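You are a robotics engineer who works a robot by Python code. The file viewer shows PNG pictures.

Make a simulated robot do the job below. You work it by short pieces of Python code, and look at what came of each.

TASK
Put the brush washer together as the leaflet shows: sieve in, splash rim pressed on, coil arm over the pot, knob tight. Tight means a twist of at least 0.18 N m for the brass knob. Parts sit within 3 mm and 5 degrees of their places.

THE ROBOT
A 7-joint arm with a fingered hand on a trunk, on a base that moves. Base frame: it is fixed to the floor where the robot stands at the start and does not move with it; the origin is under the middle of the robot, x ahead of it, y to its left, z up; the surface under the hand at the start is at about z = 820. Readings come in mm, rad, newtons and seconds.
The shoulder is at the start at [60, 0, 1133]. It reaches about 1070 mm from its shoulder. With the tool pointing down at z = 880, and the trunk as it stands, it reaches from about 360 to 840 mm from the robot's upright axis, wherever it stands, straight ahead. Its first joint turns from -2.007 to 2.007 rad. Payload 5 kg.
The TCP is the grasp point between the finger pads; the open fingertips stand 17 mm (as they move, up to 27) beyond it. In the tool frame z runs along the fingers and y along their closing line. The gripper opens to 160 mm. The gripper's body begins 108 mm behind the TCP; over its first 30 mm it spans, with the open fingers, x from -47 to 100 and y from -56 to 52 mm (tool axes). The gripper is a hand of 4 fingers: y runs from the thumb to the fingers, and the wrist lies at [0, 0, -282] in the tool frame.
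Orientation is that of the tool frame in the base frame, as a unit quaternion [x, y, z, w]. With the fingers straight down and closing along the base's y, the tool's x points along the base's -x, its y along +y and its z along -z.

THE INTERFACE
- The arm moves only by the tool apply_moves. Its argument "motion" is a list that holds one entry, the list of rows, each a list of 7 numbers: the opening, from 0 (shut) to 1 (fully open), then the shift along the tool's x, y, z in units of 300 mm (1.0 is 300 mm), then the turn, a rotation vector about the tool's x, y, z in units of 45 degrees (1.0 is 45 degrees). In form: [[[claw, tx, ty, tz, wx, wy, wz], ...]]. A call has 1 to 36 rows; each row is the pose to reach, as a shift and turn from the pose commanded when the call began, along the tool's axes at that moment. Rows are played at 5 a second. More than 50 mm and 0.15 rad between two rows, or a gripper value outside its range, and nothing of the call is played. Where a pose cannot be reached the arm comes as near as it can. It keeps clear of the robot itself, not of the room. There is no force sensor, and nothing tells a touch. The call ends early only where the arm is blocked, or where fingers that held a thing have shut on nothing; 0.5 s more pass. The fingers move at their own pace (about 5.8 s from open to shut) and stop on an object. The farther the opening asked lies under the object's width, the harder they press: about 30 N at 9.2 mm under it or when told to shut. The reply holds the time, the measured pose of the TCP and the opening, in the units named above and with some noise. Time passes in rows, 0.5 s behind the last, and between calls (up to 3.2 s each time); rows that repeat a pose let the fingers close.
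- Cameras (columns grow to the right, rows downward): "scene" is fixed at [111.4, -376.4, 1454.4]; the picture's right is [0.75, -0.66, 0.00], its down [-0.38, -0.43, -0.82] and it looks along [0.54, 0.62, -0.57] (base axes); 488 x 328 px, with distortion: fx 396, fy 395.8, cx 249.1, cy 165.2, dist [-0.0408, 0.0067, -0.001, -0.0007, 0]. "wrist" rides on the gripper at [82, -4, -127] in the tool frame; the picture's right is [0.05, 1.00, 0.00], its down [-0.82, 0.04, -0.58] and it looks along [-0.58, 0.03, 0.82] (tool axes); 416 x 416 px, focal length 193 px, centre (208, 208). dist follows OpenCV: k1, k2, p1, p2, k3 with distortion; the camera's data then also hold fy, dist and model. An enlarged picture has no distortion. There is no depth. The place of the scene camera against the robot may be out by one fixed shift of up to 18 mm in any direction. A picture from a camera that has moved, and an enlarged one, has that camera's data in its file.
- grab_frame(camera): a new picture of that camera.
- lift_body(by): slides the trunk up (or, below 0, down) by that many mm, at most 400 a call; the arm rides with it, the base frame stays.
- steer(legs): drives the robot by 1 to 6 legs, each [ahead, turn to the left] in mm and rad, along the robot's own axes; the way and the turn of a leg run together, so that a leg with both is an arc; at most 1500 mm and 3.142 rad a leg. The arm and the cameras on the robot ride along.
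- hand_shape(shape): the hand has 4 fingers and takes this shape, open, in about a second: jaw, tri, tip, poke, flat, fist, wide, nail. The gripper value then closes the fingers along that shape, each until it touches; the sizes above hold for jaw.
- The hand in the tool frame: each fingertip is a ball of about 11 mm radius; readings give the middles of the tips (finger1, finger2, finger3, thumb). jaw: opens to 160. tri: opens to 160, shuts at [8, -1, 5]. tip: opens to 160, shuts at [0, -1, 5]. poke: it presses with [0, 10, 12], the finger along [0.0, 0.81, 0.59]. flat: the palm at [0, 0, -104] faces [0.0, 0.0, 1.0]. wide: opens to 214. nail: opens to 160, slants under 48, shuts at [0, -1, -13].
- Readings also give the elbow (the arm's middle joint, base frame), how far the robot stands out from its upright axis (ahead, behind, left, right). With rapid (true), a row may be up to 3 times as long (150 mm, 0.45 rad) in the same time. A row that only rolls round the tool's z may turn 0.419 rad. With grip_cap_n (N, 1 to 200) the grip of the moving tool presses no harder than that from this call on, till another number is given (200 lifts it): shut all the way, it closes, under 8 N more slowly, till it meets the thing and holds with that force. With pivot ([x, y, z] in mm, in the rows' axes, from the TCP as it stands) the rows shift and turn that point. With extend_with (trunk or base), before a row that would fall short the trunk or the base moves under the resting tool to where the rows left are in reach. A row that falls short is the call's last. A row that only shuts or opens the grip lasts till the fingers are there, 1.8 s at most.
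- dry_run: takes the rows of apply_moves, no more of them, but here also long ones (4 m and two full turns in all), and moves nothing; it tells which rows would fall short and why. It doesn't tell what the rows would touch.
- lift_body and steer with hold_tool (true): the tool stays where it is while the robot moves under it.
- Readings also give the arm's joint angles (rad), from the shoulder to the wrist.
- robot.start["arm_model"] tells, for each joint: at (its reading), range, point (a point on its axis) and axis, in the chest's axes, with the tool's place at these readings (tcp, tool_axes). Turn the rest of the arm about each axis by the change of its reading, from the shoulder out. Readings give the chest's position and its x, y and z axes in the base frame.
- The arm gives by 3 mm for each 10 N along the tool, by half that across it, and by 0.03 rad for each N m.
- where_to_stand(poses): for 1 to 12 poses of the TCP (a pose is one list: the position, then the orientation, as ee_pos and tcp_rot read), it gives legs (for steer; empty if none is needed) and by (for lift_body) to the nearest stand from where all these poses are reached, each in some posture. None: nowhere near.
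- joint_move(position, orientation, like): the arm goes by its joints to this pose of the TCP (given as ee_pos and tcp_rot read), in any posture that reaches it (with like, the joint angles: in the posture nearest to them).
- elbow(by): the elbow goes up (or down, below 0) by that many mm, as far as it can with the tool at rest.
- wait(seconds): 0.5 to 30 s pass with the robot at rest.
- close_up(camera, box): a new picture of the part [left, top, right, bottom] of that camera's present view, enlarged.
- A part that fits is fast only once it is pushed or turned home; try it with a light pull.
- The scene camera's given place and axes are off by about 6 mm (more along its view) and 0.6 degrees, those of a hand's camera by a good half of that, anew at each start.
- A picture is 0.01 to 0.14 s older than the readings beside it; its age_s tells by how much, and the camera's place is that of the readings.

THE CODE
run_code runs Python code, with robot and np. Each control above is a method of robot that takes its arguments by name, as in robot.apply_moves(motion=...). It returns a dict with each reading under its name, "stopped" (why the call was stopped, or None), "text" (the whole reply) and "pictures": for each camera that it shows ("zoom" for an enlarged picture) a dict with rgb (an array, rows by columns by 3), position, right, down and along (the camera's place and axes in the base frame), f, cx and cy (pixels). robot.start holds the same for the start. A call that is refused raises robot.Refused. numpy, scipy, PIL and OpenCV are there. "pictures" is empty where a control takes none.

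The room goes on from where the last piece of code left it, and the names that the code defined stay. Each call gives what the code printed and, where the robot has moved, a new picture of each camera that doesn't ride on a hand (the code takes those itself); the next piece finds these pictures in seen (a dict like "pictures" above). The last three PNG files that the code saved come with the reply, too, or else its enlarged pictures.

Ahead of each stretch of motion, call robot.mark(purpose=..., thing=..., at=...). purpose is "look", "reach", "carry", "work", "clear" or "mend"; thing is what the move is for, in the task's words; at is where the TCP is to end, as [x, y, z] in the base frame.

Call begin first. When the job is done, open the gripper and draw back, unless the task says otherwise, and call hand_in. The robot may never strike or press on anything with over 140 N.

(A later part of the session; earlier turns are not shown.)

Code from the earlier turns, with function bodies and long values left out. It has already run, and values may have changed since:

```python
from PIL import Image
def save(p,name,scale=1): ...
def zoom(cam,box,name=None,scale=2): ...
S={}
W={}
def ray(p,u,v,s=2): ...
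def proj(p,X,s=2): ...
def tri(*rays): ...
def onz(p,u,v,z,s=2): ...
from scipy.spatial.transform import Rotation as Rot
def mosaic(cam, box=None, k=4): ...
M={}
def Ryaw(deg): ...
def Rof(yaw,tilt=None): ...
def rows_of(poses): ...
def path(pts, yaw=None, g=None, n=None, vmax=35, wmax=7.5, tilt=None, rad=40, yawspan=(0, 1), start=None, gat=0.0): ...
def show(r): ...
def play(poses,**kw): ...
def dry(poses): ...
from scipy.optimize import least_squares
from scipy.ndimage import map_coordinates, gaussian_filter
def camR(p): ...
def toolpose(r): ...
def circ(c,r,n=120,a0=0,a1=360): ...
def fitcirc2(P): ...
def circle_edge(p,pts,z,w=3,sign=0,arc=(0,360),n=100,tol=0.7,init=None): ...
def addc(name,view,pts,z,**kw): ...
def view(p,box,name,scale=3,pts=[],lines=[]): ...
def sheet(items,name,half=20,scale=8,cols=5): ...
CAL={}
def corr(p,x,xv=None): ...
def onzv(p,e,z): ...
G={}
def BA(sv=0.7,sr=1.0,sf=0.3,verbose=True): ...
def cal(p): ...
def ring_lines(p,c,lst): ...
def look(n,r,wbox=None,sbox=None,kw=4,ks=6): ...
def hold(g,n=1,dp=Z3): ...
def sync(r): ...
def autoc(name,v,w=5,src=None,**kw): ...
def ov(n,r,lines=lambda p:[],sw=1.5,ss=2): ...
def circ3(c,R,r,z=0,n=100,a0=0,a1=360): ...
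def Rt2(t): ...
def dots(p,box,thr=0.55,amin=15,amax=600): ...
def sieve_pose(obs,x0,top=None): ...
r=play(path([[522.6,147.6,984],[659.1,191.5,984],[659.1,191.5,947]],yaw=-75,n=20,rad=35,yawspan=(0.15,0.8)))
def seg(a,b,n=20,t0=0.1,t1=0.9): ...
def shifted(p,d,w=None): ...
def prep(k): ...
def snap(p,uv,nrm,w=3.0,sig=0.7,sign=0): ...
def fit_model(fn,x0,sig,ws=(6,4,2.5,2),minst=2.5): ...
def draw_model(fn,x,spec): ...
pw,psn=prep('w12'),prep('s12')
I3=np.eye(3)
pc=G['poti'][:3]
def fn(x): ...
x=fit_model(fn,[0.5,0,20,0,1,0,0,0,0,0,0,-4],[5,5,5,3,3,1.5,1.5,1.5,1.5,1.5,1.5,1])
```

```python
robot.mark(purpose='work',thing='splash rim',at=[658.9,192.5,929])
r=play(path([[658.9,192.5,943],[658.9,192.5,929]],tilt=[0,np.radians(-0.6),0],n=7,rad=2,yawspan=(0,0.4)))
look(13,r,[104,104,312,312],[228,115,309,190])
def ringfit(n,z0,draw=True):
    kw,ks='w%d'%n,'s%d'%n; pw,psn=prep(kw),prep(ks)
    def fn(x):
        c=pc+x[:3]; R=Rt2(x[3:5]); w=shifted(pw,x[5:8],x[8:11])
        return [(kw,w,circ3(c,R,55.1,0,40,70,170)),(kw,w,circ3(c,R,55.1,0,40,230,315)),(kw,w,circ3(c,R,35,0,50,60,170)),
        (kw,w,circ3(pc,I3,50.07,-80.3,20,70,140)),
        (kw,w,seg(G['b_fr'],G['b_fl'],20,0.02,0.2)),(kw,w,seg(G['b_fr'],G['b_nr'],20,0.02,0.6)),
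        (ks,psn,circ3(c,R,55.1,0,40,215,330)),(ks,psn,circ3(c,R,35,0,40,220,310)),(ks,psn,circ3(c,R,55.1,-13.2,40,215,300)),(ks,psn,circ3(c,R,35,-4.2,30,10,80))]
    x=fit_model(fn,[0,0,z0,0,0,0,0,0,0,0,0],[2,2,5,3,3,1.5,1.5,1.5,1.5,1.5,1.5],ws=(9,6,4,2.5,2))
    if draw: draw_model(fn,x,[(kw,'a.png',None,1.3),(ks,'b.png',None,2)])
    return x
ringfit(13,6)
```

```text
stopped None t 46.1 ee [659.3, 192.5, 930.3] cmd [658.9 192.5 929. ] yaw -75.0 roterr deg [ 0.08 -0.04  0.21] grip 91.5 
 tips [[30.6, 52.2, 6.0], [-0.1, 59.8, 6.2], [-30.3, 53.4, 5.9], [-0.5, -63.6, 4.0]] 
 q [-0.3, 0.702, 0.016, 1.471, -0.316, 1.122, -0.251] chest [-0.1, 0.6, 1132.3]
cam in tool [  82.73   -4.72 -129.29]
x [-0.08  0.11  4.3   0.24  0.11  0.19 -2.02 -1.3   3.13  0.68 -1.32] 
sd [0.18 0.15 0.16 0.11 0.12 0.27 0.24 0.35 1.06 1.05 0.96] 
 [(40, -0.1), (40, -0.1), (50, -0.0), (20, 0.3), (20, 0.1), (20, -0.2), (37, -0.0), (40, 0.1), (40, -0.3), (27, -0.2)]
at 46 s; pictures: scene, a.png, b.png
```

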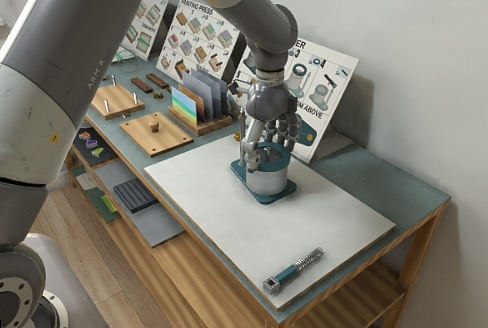

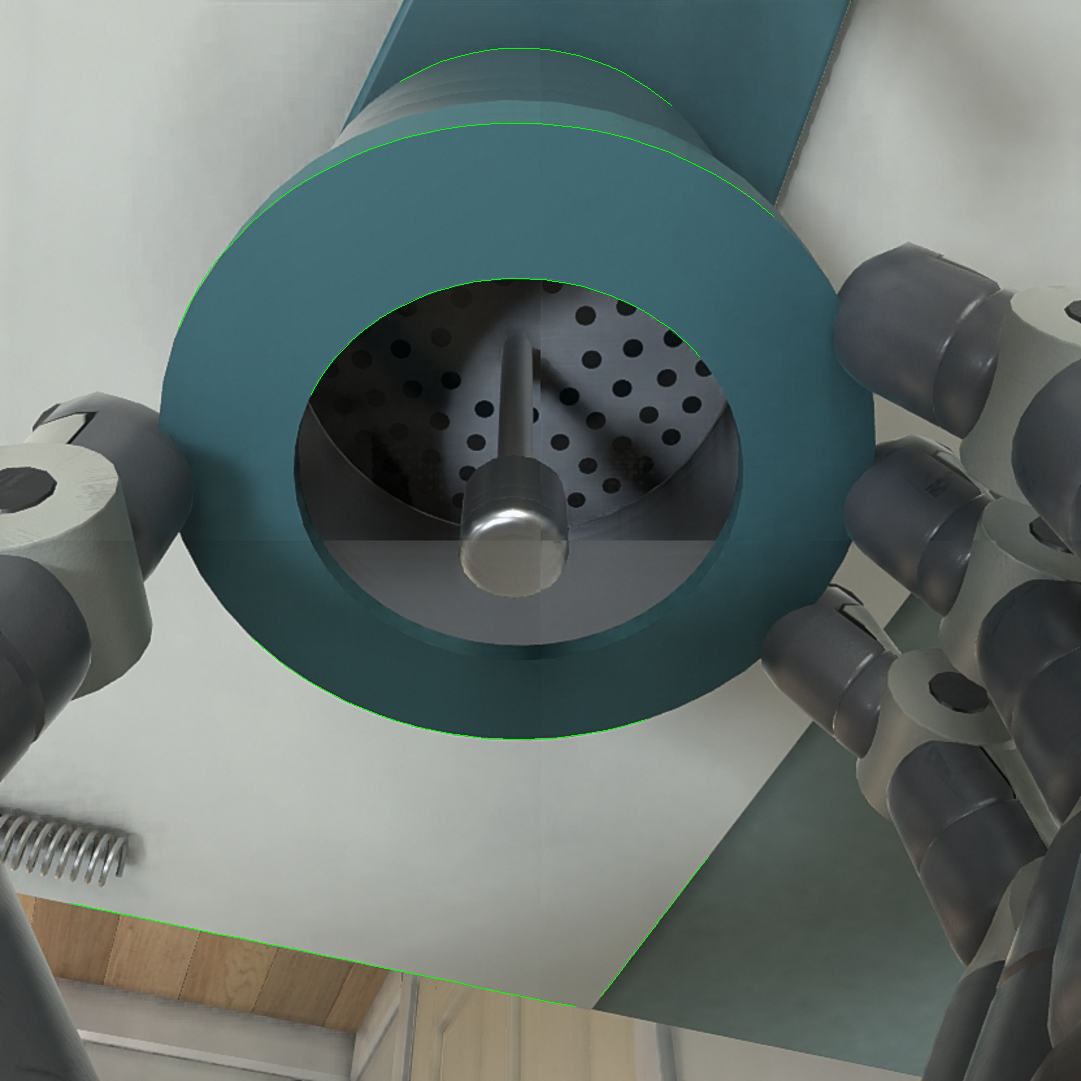

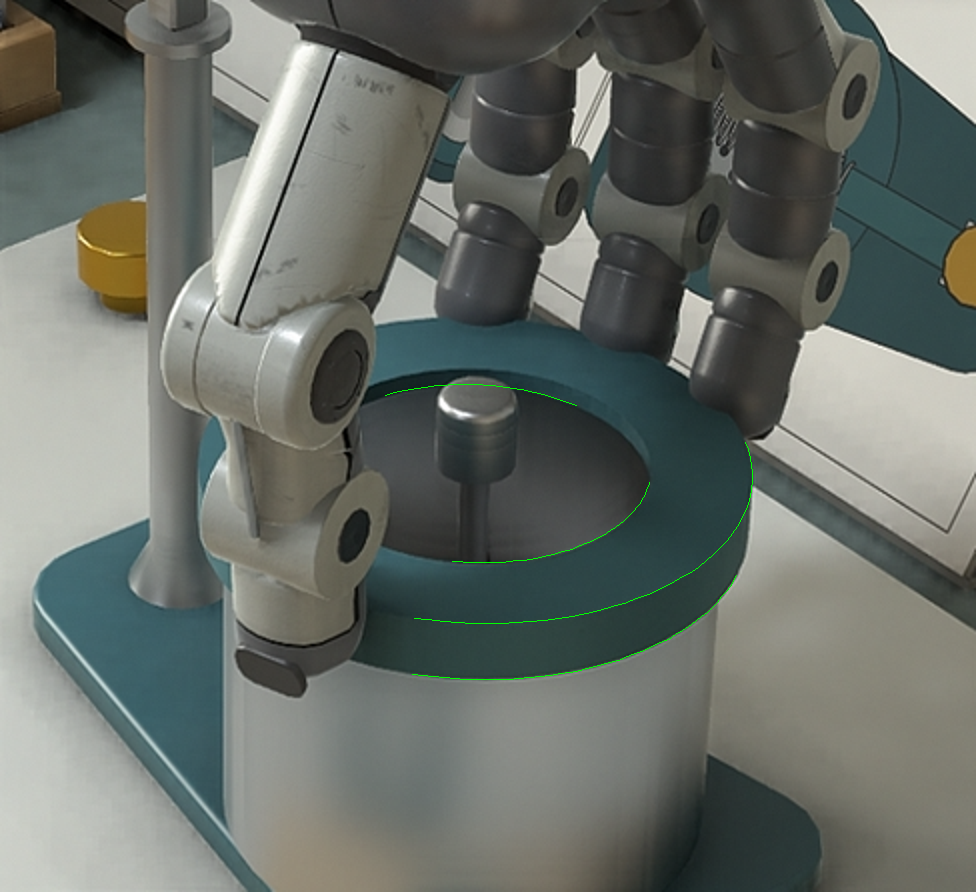

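```python
robot.mark(purpose='work',thing='splash rim',at=[658.9,192.5,922])
r=play(path([[658.9,192.5,921.5]],n=5))
look(14,r,[104,104,312,312],[228,115,309,210])
ringfit(14,4)
```

```text
stopped None t 47.2 ee [658.7, 193.0, 930.2] cmd [658.9 192.5 921.5] yaw -75.0 roterr deg [ 0.08 -0.04  0.21] grip 90.9 
 tips [[30.6, 52.2, 6.0], [-0.1, 59.8, 6.2], [-29.5, 52.1, 4.9], [0.9, -65.2, 3.5]] 
 q [-0.3, 0.707, 0.016, 1.468, -0.316, 1.121, -0.25] chest [-1.7, -0.0, 1133.0]
cam in tool [  81.36   -3.14 -127.27]
x [-0.    0.09  4.25  0.21  0.05 -0.67 -1.46 -0.28  1.94  1.15 -0.14] 
sd [0.17 0.14 0.15 0.11 0.12 0.26 0.22 0.33 0.98 1.04 0.94] 
 [(40, -0.1), (40, -0.1), (50, -0.1), (19, 0.2), (20, 0.0), (20, -0.2), (34, -0.0), (40, 0.1), (40, -0.3), (27, -0.1)]
at 47 s; pictures: scene, a.png, b.png
```

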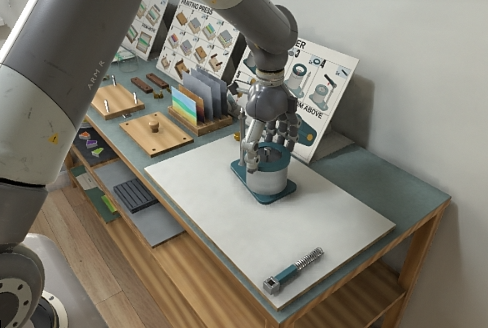

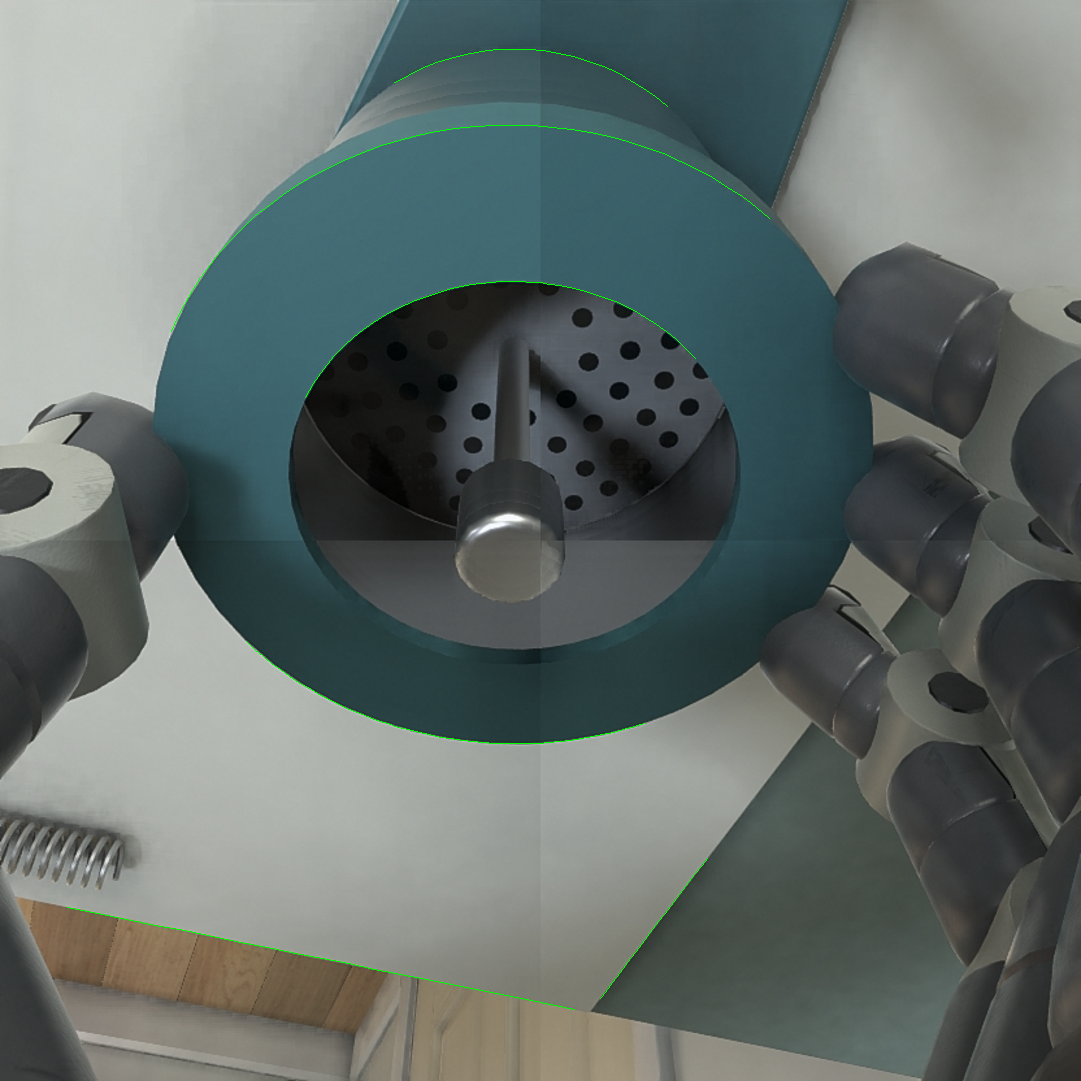

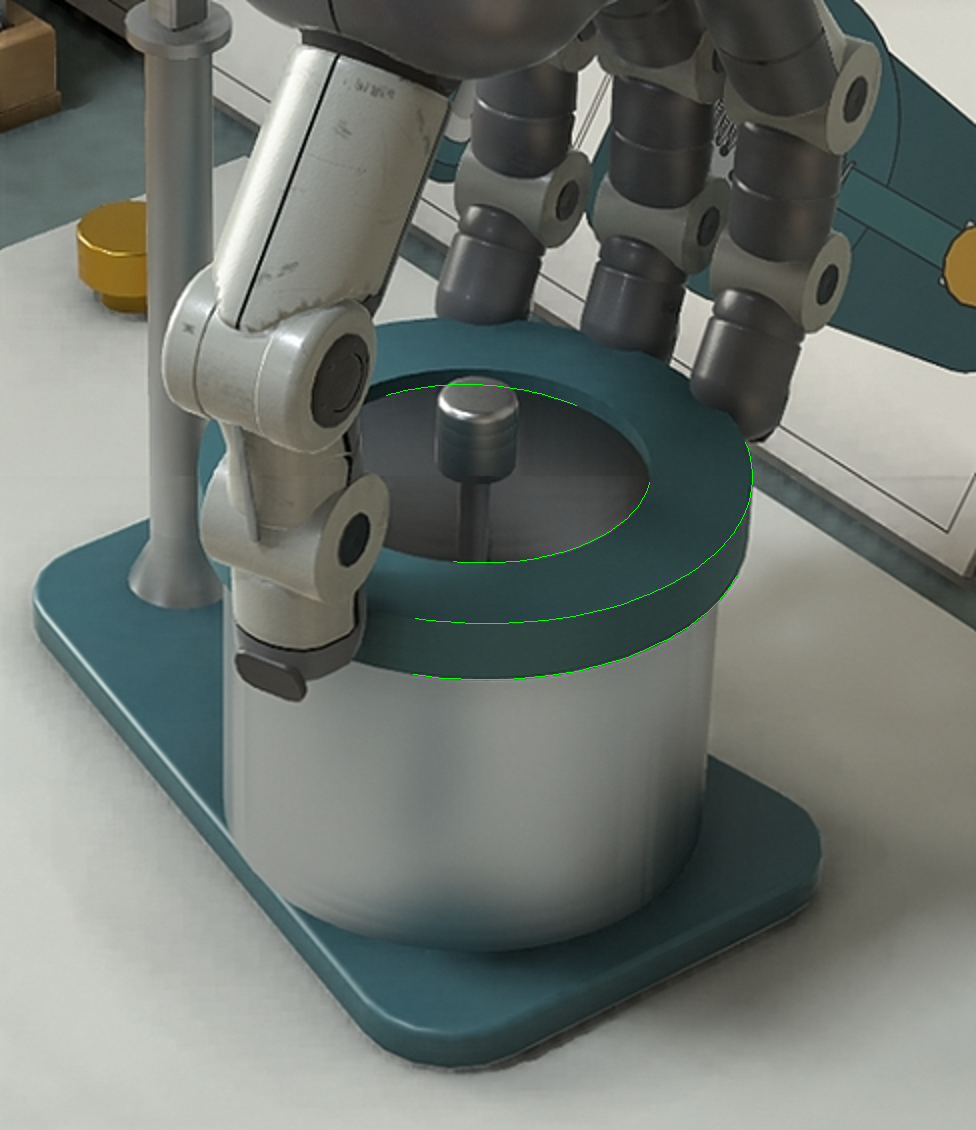

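```python
robot.mark(purpose='work',thing='splash rim',at=[658.9,192.5,931.5])
a=path([[658.9,192.5,918.5]],n=3); b=path([[658.9,192.5,931.3]],n=6,start=a[-1])
r=play(a+b)
look(15,r,[104,104,312,312],[228,115,309,210])
ringfit(15,4.5)
d=np.abs(M['s15']['rgb'].astype(int)-M['s14']['rgb'].astype(int)); Image.fromarray(np.clip(d*4,0,255).astype(np.uint8)).resize((976,1130)).save('c.png')
```

```text
stopped None t 49.1 ee [657.8, 193.5, 930.7] cmd [658.9 192.5 931.3] yaw -75.0 roterr deg [ 0.08 -0.04  0.21] grip 91.4 
 tips [[30.6, 52.2, 6.0], [-0.1, 59.8, 6.2], [-30.2, 52.7, 4.7], [0.2, -64.6, 2.9]] 
 q [-0.3, 0.7, 0.016, 1.473, -0.316, 1.122, -0.251] chest [0.2, 0.4, 1132.8]
cam in tool [  78.72   -3.34 -127.56]
x [-0.08 -0.03  4.39  0.23  0.1  -0.7   0.19  0.35  0.61  0.   -0.95] 
sd [0.17 0.13 0.15 0.11 0.12 0.26 0.21 0.31 0.93 1.02 0.93] 
 [(40, -0.1), (40, -0.0), (50, -0.0), (19, 0.2), (20, 0.1), (20, -0.1), (34, 0.0), (40, 0.1), (40, -0.2), (28, -0.1)]
at 49 s; pictures: scene, a.png, b.png, c.png
```

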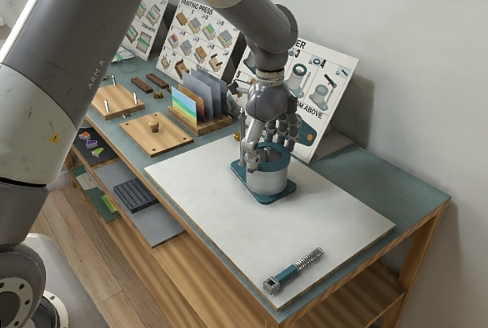

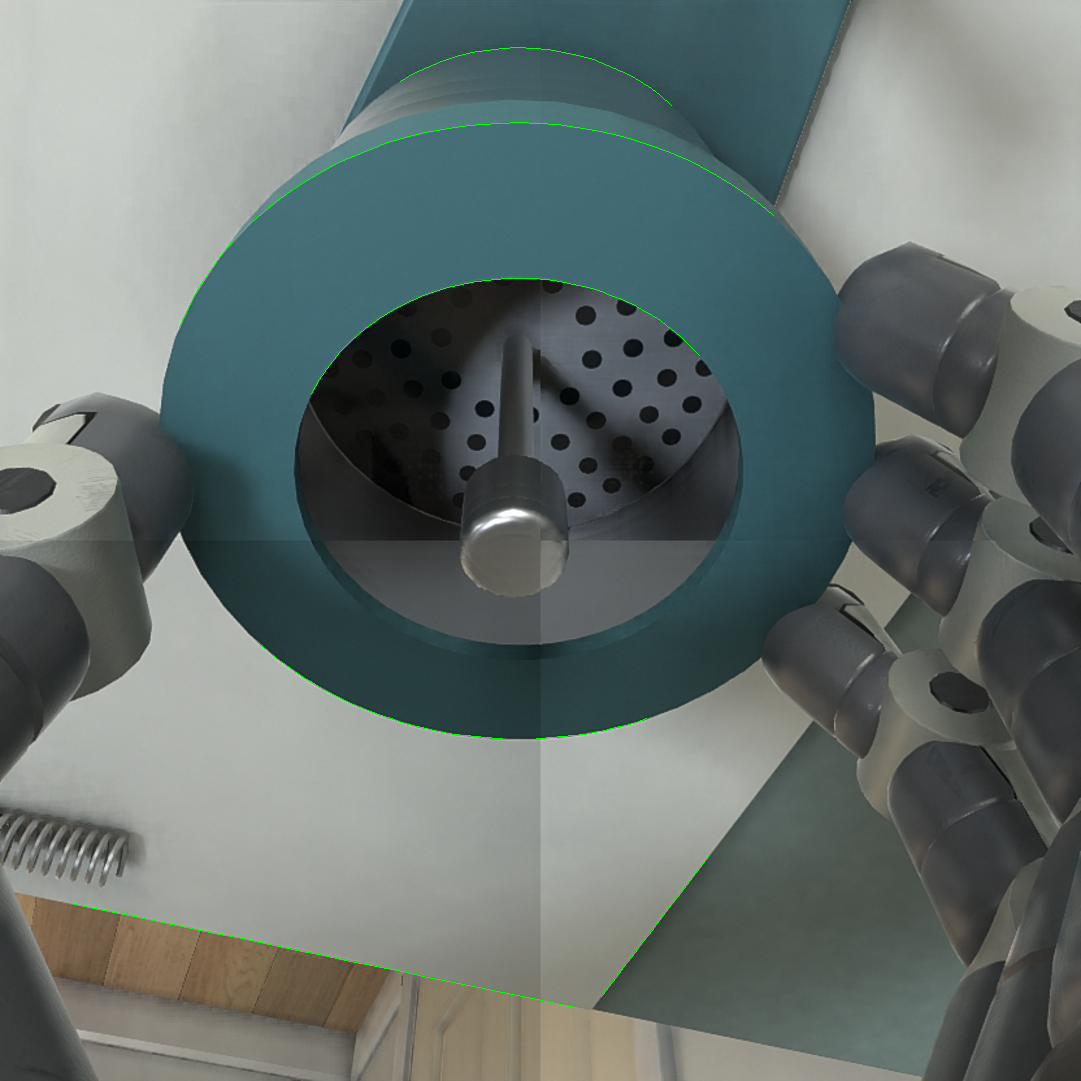

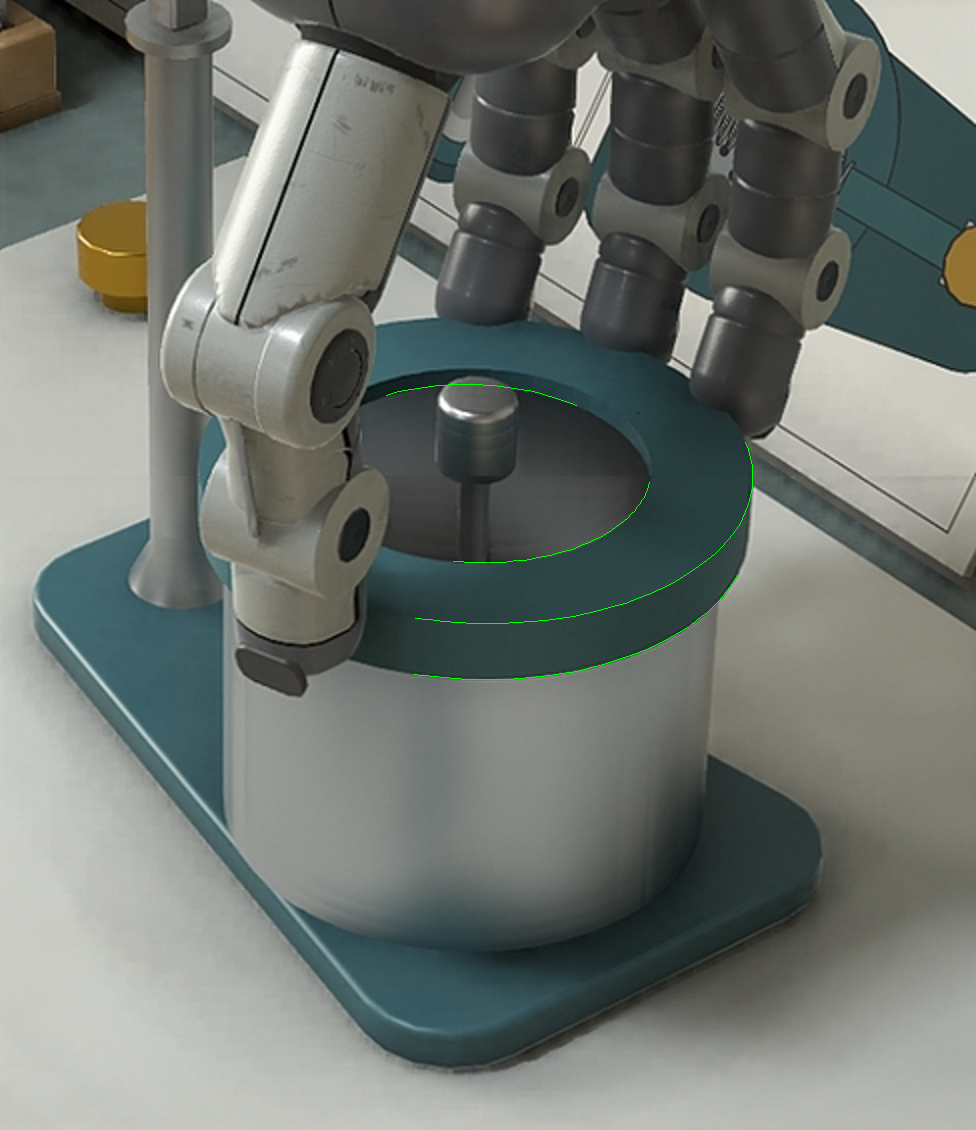

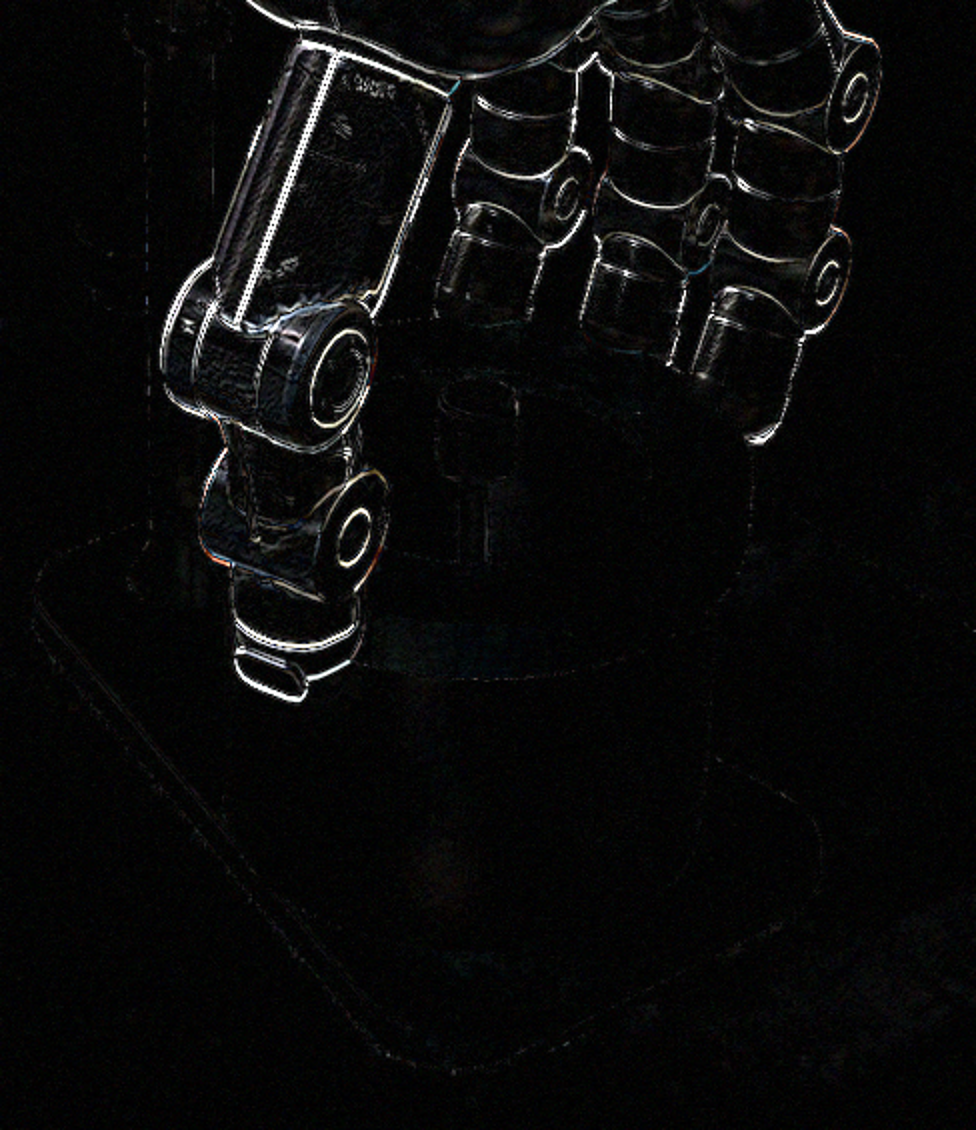

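```python
r=play(path([[658.9,192.5,932.9]],n=2))
look(16,r,[104,104,312,312],[228,115,309,210])
ringfit(16,4.5,draw=False)
save(M['s16'],'b.png',2)
d=np.abs(M['s16']['rgb'].astype(int)-M['s15']['rgb'].astype(int)); Image.fromarray(np.clip(d*4,0,255).astype(np.uint8)).resize((976,1130)).save('c.png')
```

```text
stopped None t 49.7 ee [657.7, 193.4, 931.1] cmd [658.9 192.5 932.9] yaw -75.0 roterr deg [0.22 0.14 0.12] grip 91.6 
 tips [[30.6, 52.2, 6.0], [-0.5, 61.5, 5.7], [-30.2, 52.7, 4.7], [0.2, -64.6, 2.9]] 
 q [-0.3, 0.698, 0.016, 1.473, -0.316, 1.124, -0.251] chest [0.4, 0.5, 1132.9]
cam in tool [  79.19   -3.65 -127.3 ]
x [-0.11 -0.08  4.43  0.22  0.08 -0.75  0.24  0.39  0.44  0.09 -1.18] 
sd [0.17 0.13 0.15 0.11 0.12 0.27 0.22 0.32 0.94 1.02 0.95] 
 [(40, -0.1), (40, -0.1), (50, -0.0), (20, 0.2), (20, 0.1), (20, -0.1), (36, -0.0), (40, 0.1), (40, -0.2), (27, -0.1)]
at 50 s; pictures: scene, b.png, c.png
```

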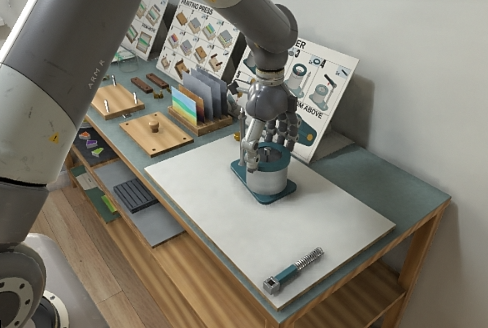

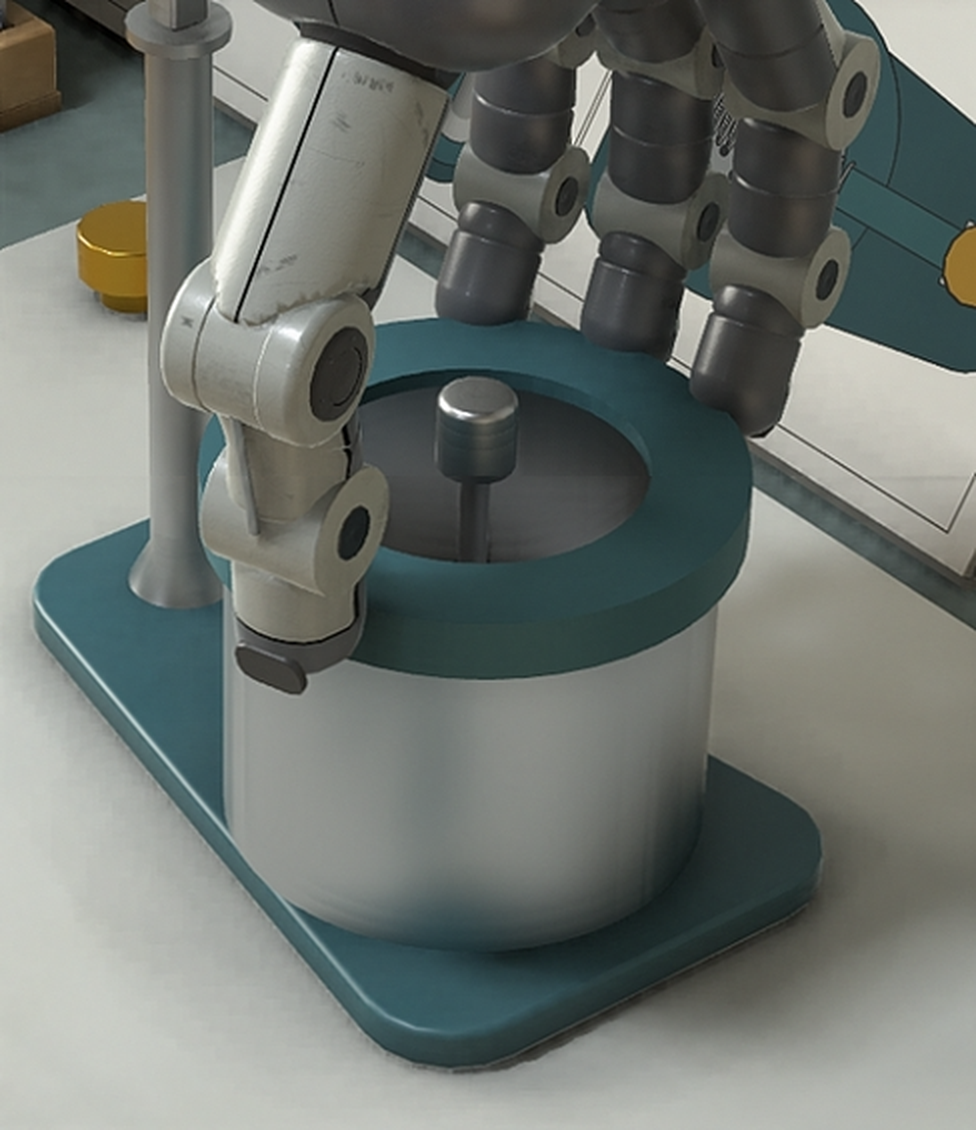

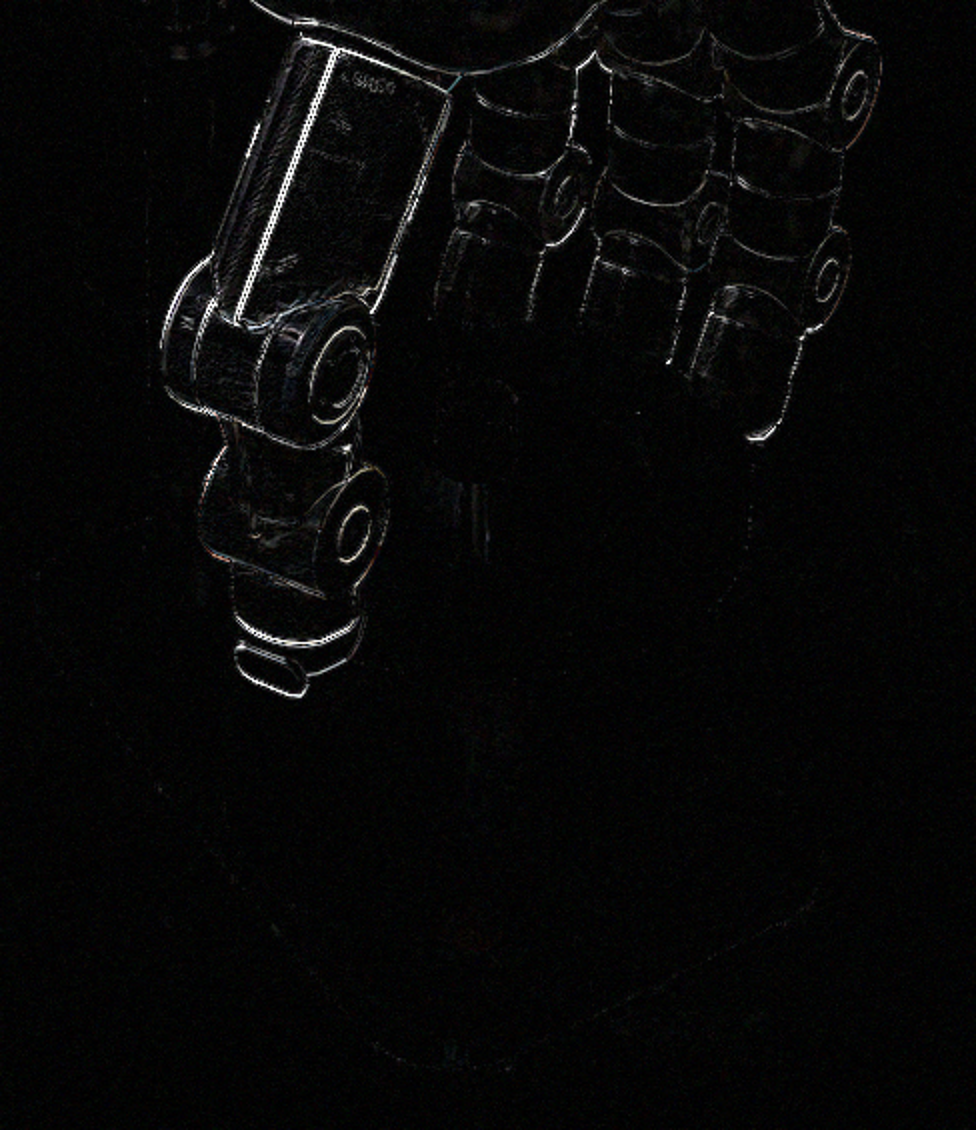

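```python
BA(sv=1.0,sr=1.5,verbose=False); pc=G['poti'][:3]
M['sA']=mosaic('scene',[252,243,333,297],6); M['sP']=mosaic('scene',[202,95,283,149],6)
cw0=CAL['cams']['w0']
view(M['sA'],(40,20,460,327),'a.png',3.5); view(M['sP'],(160,40,320,300),'b.png',5)
print(W['arm']['f'],W['post']['f'])
def calw0(p):
    q=dict(cw0); q.update(rgb=p['rgb'],f=p['f'],cx=p['cx'],cy=p['cy']); q.pop('_g',None); return q
wa,wp=calw0(W['arm']),calw0(W['post']); sa=cal(S['arm']); sp=cal(S['pot'])
for n,a,b in [('c1',(256,533),(275,72)),('c2',(168,455),(381,82)),('c3',(263,388),(408,207)),('c4',(347,463),(303,199)),('tealend1',(492,262),(437,463)),('tealend2',(535,302),(386,459))]:
    print(n,tri(ray(sa,*a),ray(wa,*b)))
print('tip',tri(ray(sp,351,47),ray(wp,391,680)),'knob',tri(ray(sp,329,203),ray(wp,617,514)))
```

```text
wrist [-2.37  1.69  0.57  1.31 -2.25 -2.27 -0.02] [1.19 1.87 2.43 0.73 0.7  0.83 0.3 ] 
scene [-5.05 -2.28 -6.19 -6.11  4.98 12.2   0.01] [1.13 2.53 1.67 2.14 1.21 1.69 0.3 ] cost 49.35692041391856
w0 [-0.01 -0.09  0.55  0.22  0.04  0.05]
w1 [ 1.06 -1.36 -0.44  0.38  0.7  -0.46]
w2 [-0.81  0.94 -0.04 -0.17 -0.28  0.23]
w3 [-0.88  0.21  0.56 -0.27  0.52 -0.45]
w4 [ 0.09 -0.61  0.13  0.74  0.35  1.39]
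w7 [ 0.16  0.49 -0.68 -0.37 -0.64  0.14]
w9 [-0.09  0.4  -0.05  0.11 -0.24 -0.7 ]
b_fl [810.49 438.18 831.86] [1.64 1.4  1.23]
b_fr [ 779.19 -101.28  831.83] [0.83 0.86 1.23]
b_nl [461.24 457.26 831.86] [1.21 1.3  1.23]
b_nr [430.46 -80.97 831.86] [0.74 0.8  1.23]
h1 [527.22 518.73 832.04] [1.45 1.68 1.63]
h2 [638.06 698.7  832.04] [2.12 2.34 1.63]
lc [819.74 201.71 831.51] [1.26 0.88 1.47]
lk [849.32 224.72 881.01] [1.37 0.95 1.38]
stop [718.28 -23.23 907.9 ] [0.59 0.62 1.09]
stop2 [684.19  58.71 907.9 ] [0.56 0.53 1.09]
t_fr [ 988.07 -132.03  819.18] [1.78 1.59 1.45]
t_nr [418.26 -99.22 819.18] [0.96 1.01 1.45]
ledge [656.92 191.12 867.16  39.93] [0.66 0.53 1.2  0.15]
poti [656.91 191.13 922.32  46.93] [0.66 0.52 1.03 0.12]
poto [656.92 191.14 922.32  50.04] [0.66 0.52 1.04 0.13]
ringi [522.29 146.64 845.25  34.86] [0.53 0.59 1.17 0.1 ]
ringo [522.33 146.6  845.28  55.05] [0.53 0.59 1.17 0.14]
sieve [718.39 -23.22 836.04  45.33] [0.59 0.61 1.2  0.13]
sieve2 [684.21  58.71 836.09  45.16] [0.56 0.52 1.21 0.14]
843.2 1144.3
c1 (array([439.93, -52.99, 850.11]), [0.2732178527410724, 0.27321785274115185])
c2 (array([440.16, -31.58, 849.8 ]), [0.12129474441704112, 0.12129474441703228])
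c3 (array([462.06, -31.88, 849.83]), [0.025641907625808216, 0.025641907625716012])
c4 (array([461.54, -53.27, 850.82]), [0.1634805200147263, 0.16348052001461932])
tealend1 (array([512.27, -38.45, 849.91]), [0.048930697972200135, 0.04893069797228733])
tealend2 (array([511.76, -49.8 , 849.95]), [0.24217870549363954, 0.24217870549356052])
tip (array([ 663.68,  290.56, 1007.19]), [0.7633093819026043, 0.7633093819026552]) knob (array([741.77, 401.91, 853.15]), [0.27201099657154054, 0.2720109965717532])
at 50 s; pictures: a.png, b.png
```

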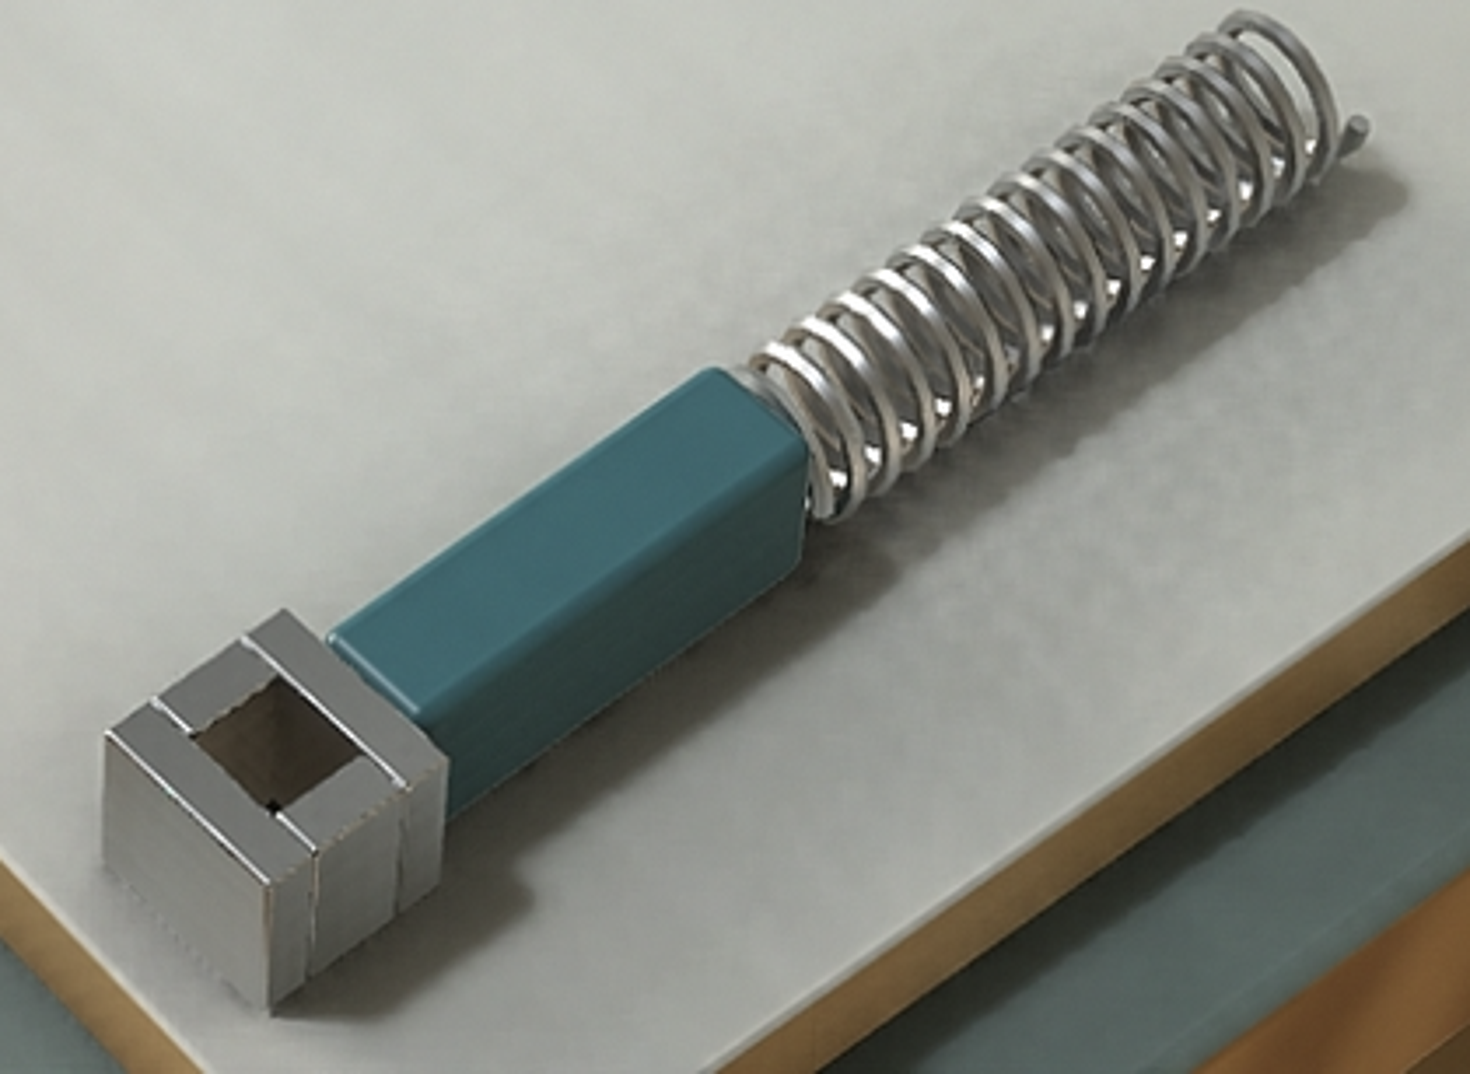

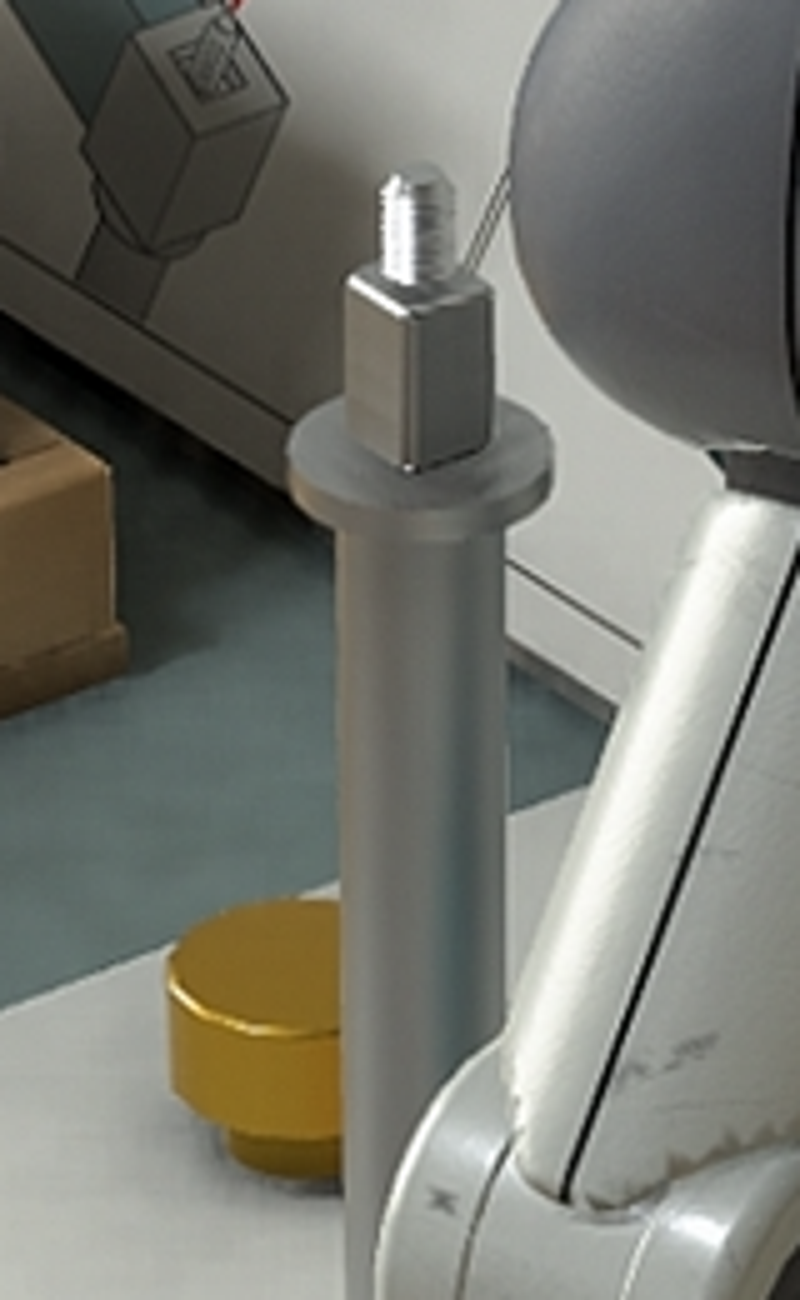

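```python
def Rz(d): return Rot.from_euler('z',d,degrees=True).as_matrix()
M['wa']=wa; M['wp']=wp
sA,sP=prep('sA'),prep('sP'); cw3=CAL['cams']['w3']; cw1=CAL['cams']['w1']; cw9=CAL['cams']['w9']
def sq(c,R,h,z,sides=(0,1,2,3),n=12):
    K=np.array([[h,-h,z],[h,h,z],[-h,h,z],[-h,-h,z],[h,-h,z]])@R.T+c   # sides: 0:+x 1:+y 2:-x 3:-y
    return [seg(K[i],K[i+1],n) for i in sides]
def L(c,R,a,b,n=12): return seg(np.array(a,float)@R.T+c,np.array(b,float)@R.T+c,n)
def fa(x):
    c=x[:3];R=Rz(x[3]);h,hh,H,tw,tz,tb=x[4:10]; o=[]
    for k,p in(('sA',sA),('wa',wa)):
        o+=[(k,p,s) for s in sq(c,R,h,0)+sq(c,R,hh,0)]
    o+=[('sA',sA,s) for s in sq(c,R,h,-H,(2,3))+[L(c,R,[-h,h,0],[-h,h,-H]),L(c,R,[h,-h,0],[h,-h,-H]),L(c,R,[12,tw-.3,tz-.3],[60,tw-.3,tz-.3]),L(c,R,[14,-tw+.3,tb+.3],[60,-tw+.3,tb+.3])]]
    o+=[('wa',wa,L(c,R,[12,-tw+.3,tz-.3],[60,-tw+.3,tz-.3])),('wa',wa,L(c,R,[12,tw-.3,tb+.3],[60,tw-.3,tb+.3]))]
    return o
xa=fit_model(fa,[450.9,-42.4,850,-1.3,10.9,5.6,18,7,0,-17],[2,2,2,3,1,1,2,1,2,2],ws=(4,3,2))
draw_model(fa,xa,[('sA','a.png',(40,100,320,327),5)])
def fp(x):
    c=x[:3];R=Rz(x[3]);h,H,rc,rs,rp=x[4:9]; o=[]
    o+=[('sP',sP,s) for s in sq(c,R,h,0,(2,3))+sq(c,R,h-.2,H-.2,(2,3))+[L(c,R,[-h+.2,h-.2,0],[-h+.2,h-.2,H]),L(c,R,[h-.2,-h+.2,0],[h-.2,-h+.2,H]),circ3(c,I3,rc,0,50,90,370)]]
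    o+=[('wp',wp,s) for s in sq(c,R,h,0,(2,3))+sq(c,R,h-.2,H-.2,(2,))+[L(c,R,[-h+.2,h-.2,0],[-h+.2,h-.2,H]),L(c,R,[h-.2,-h+.2,0],[h-.2,-h+.2,H]),circ3(c,I3,rc,0,50,60,350)]]
    o+=[('w3',cw3,s) for s in [circ3(c,I3,rc,0,50,180,360)]+sq(c,R,h-.2,H-.2,(3,))]
    return o
xp=fit_model(fp,[663.7,290.8,979.5,-3.9,5,17,12,3,7.5],[2,2,3,2,1,3,2,1,1],ws=(6,4,3,2))
draw_model(fp,xp,[('sP','b.png',(200,60,290,160),10),('wp','c.png',(130,245,230,355),9)])
print(np.degrees(np.arctan2(*(xp[:2]-pc[:2])[::-1])),np.linalg.norm(xp[:2]-pc[:2]))
```

```text
x [450.99 -42.61 849.94  -1.3   10.84   5.49  17.51   6.85  -0.21 -17.46] 
sd [0.06 0.06 0.11 0.13 0.04 0.05 0.22 0.51 0.96 1.03] 
 [(12, 0.1), (12, -0.0), (12, 0.0), (12, -0.4), (12, 0.1), (12, -0.0), (12, 0.0), (12, -0.0), (12, 0.1), (12, -1.1), (12, 0.3), (12, 0.1), (12, 0.4), (12, 0.1), (12, -0.0), (12, -0.6), (12, -0.0), (12, 0.0), (12, 0.1), (12, 0.1), (12, 0.0), (12, 0.1), (12, -0.0), (12, 0.1)]
x [664.57 290.75 979.32  -2.41   4.67  18.25  10.8    3.     7.5 ] 
sd [0.06 0.07 0.11 1.2  0.05 0.22 0.06 1.   1.  ] 
 [(12, 0.5), (12, 0.5), (12, 0.7), (12, -0.1), (12, 0.1), (12, -0.6), (43, 0.4), (12, -0.2), (9, -0.6), (12, -1.2), (12, 0.7), (12, 0.2), (38, 0.1), (42, -0.2), (12, 0.6)]
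85.60605173946944 99.91644941691675
at 50 s; pictures: a.png, b.png, c.png
```

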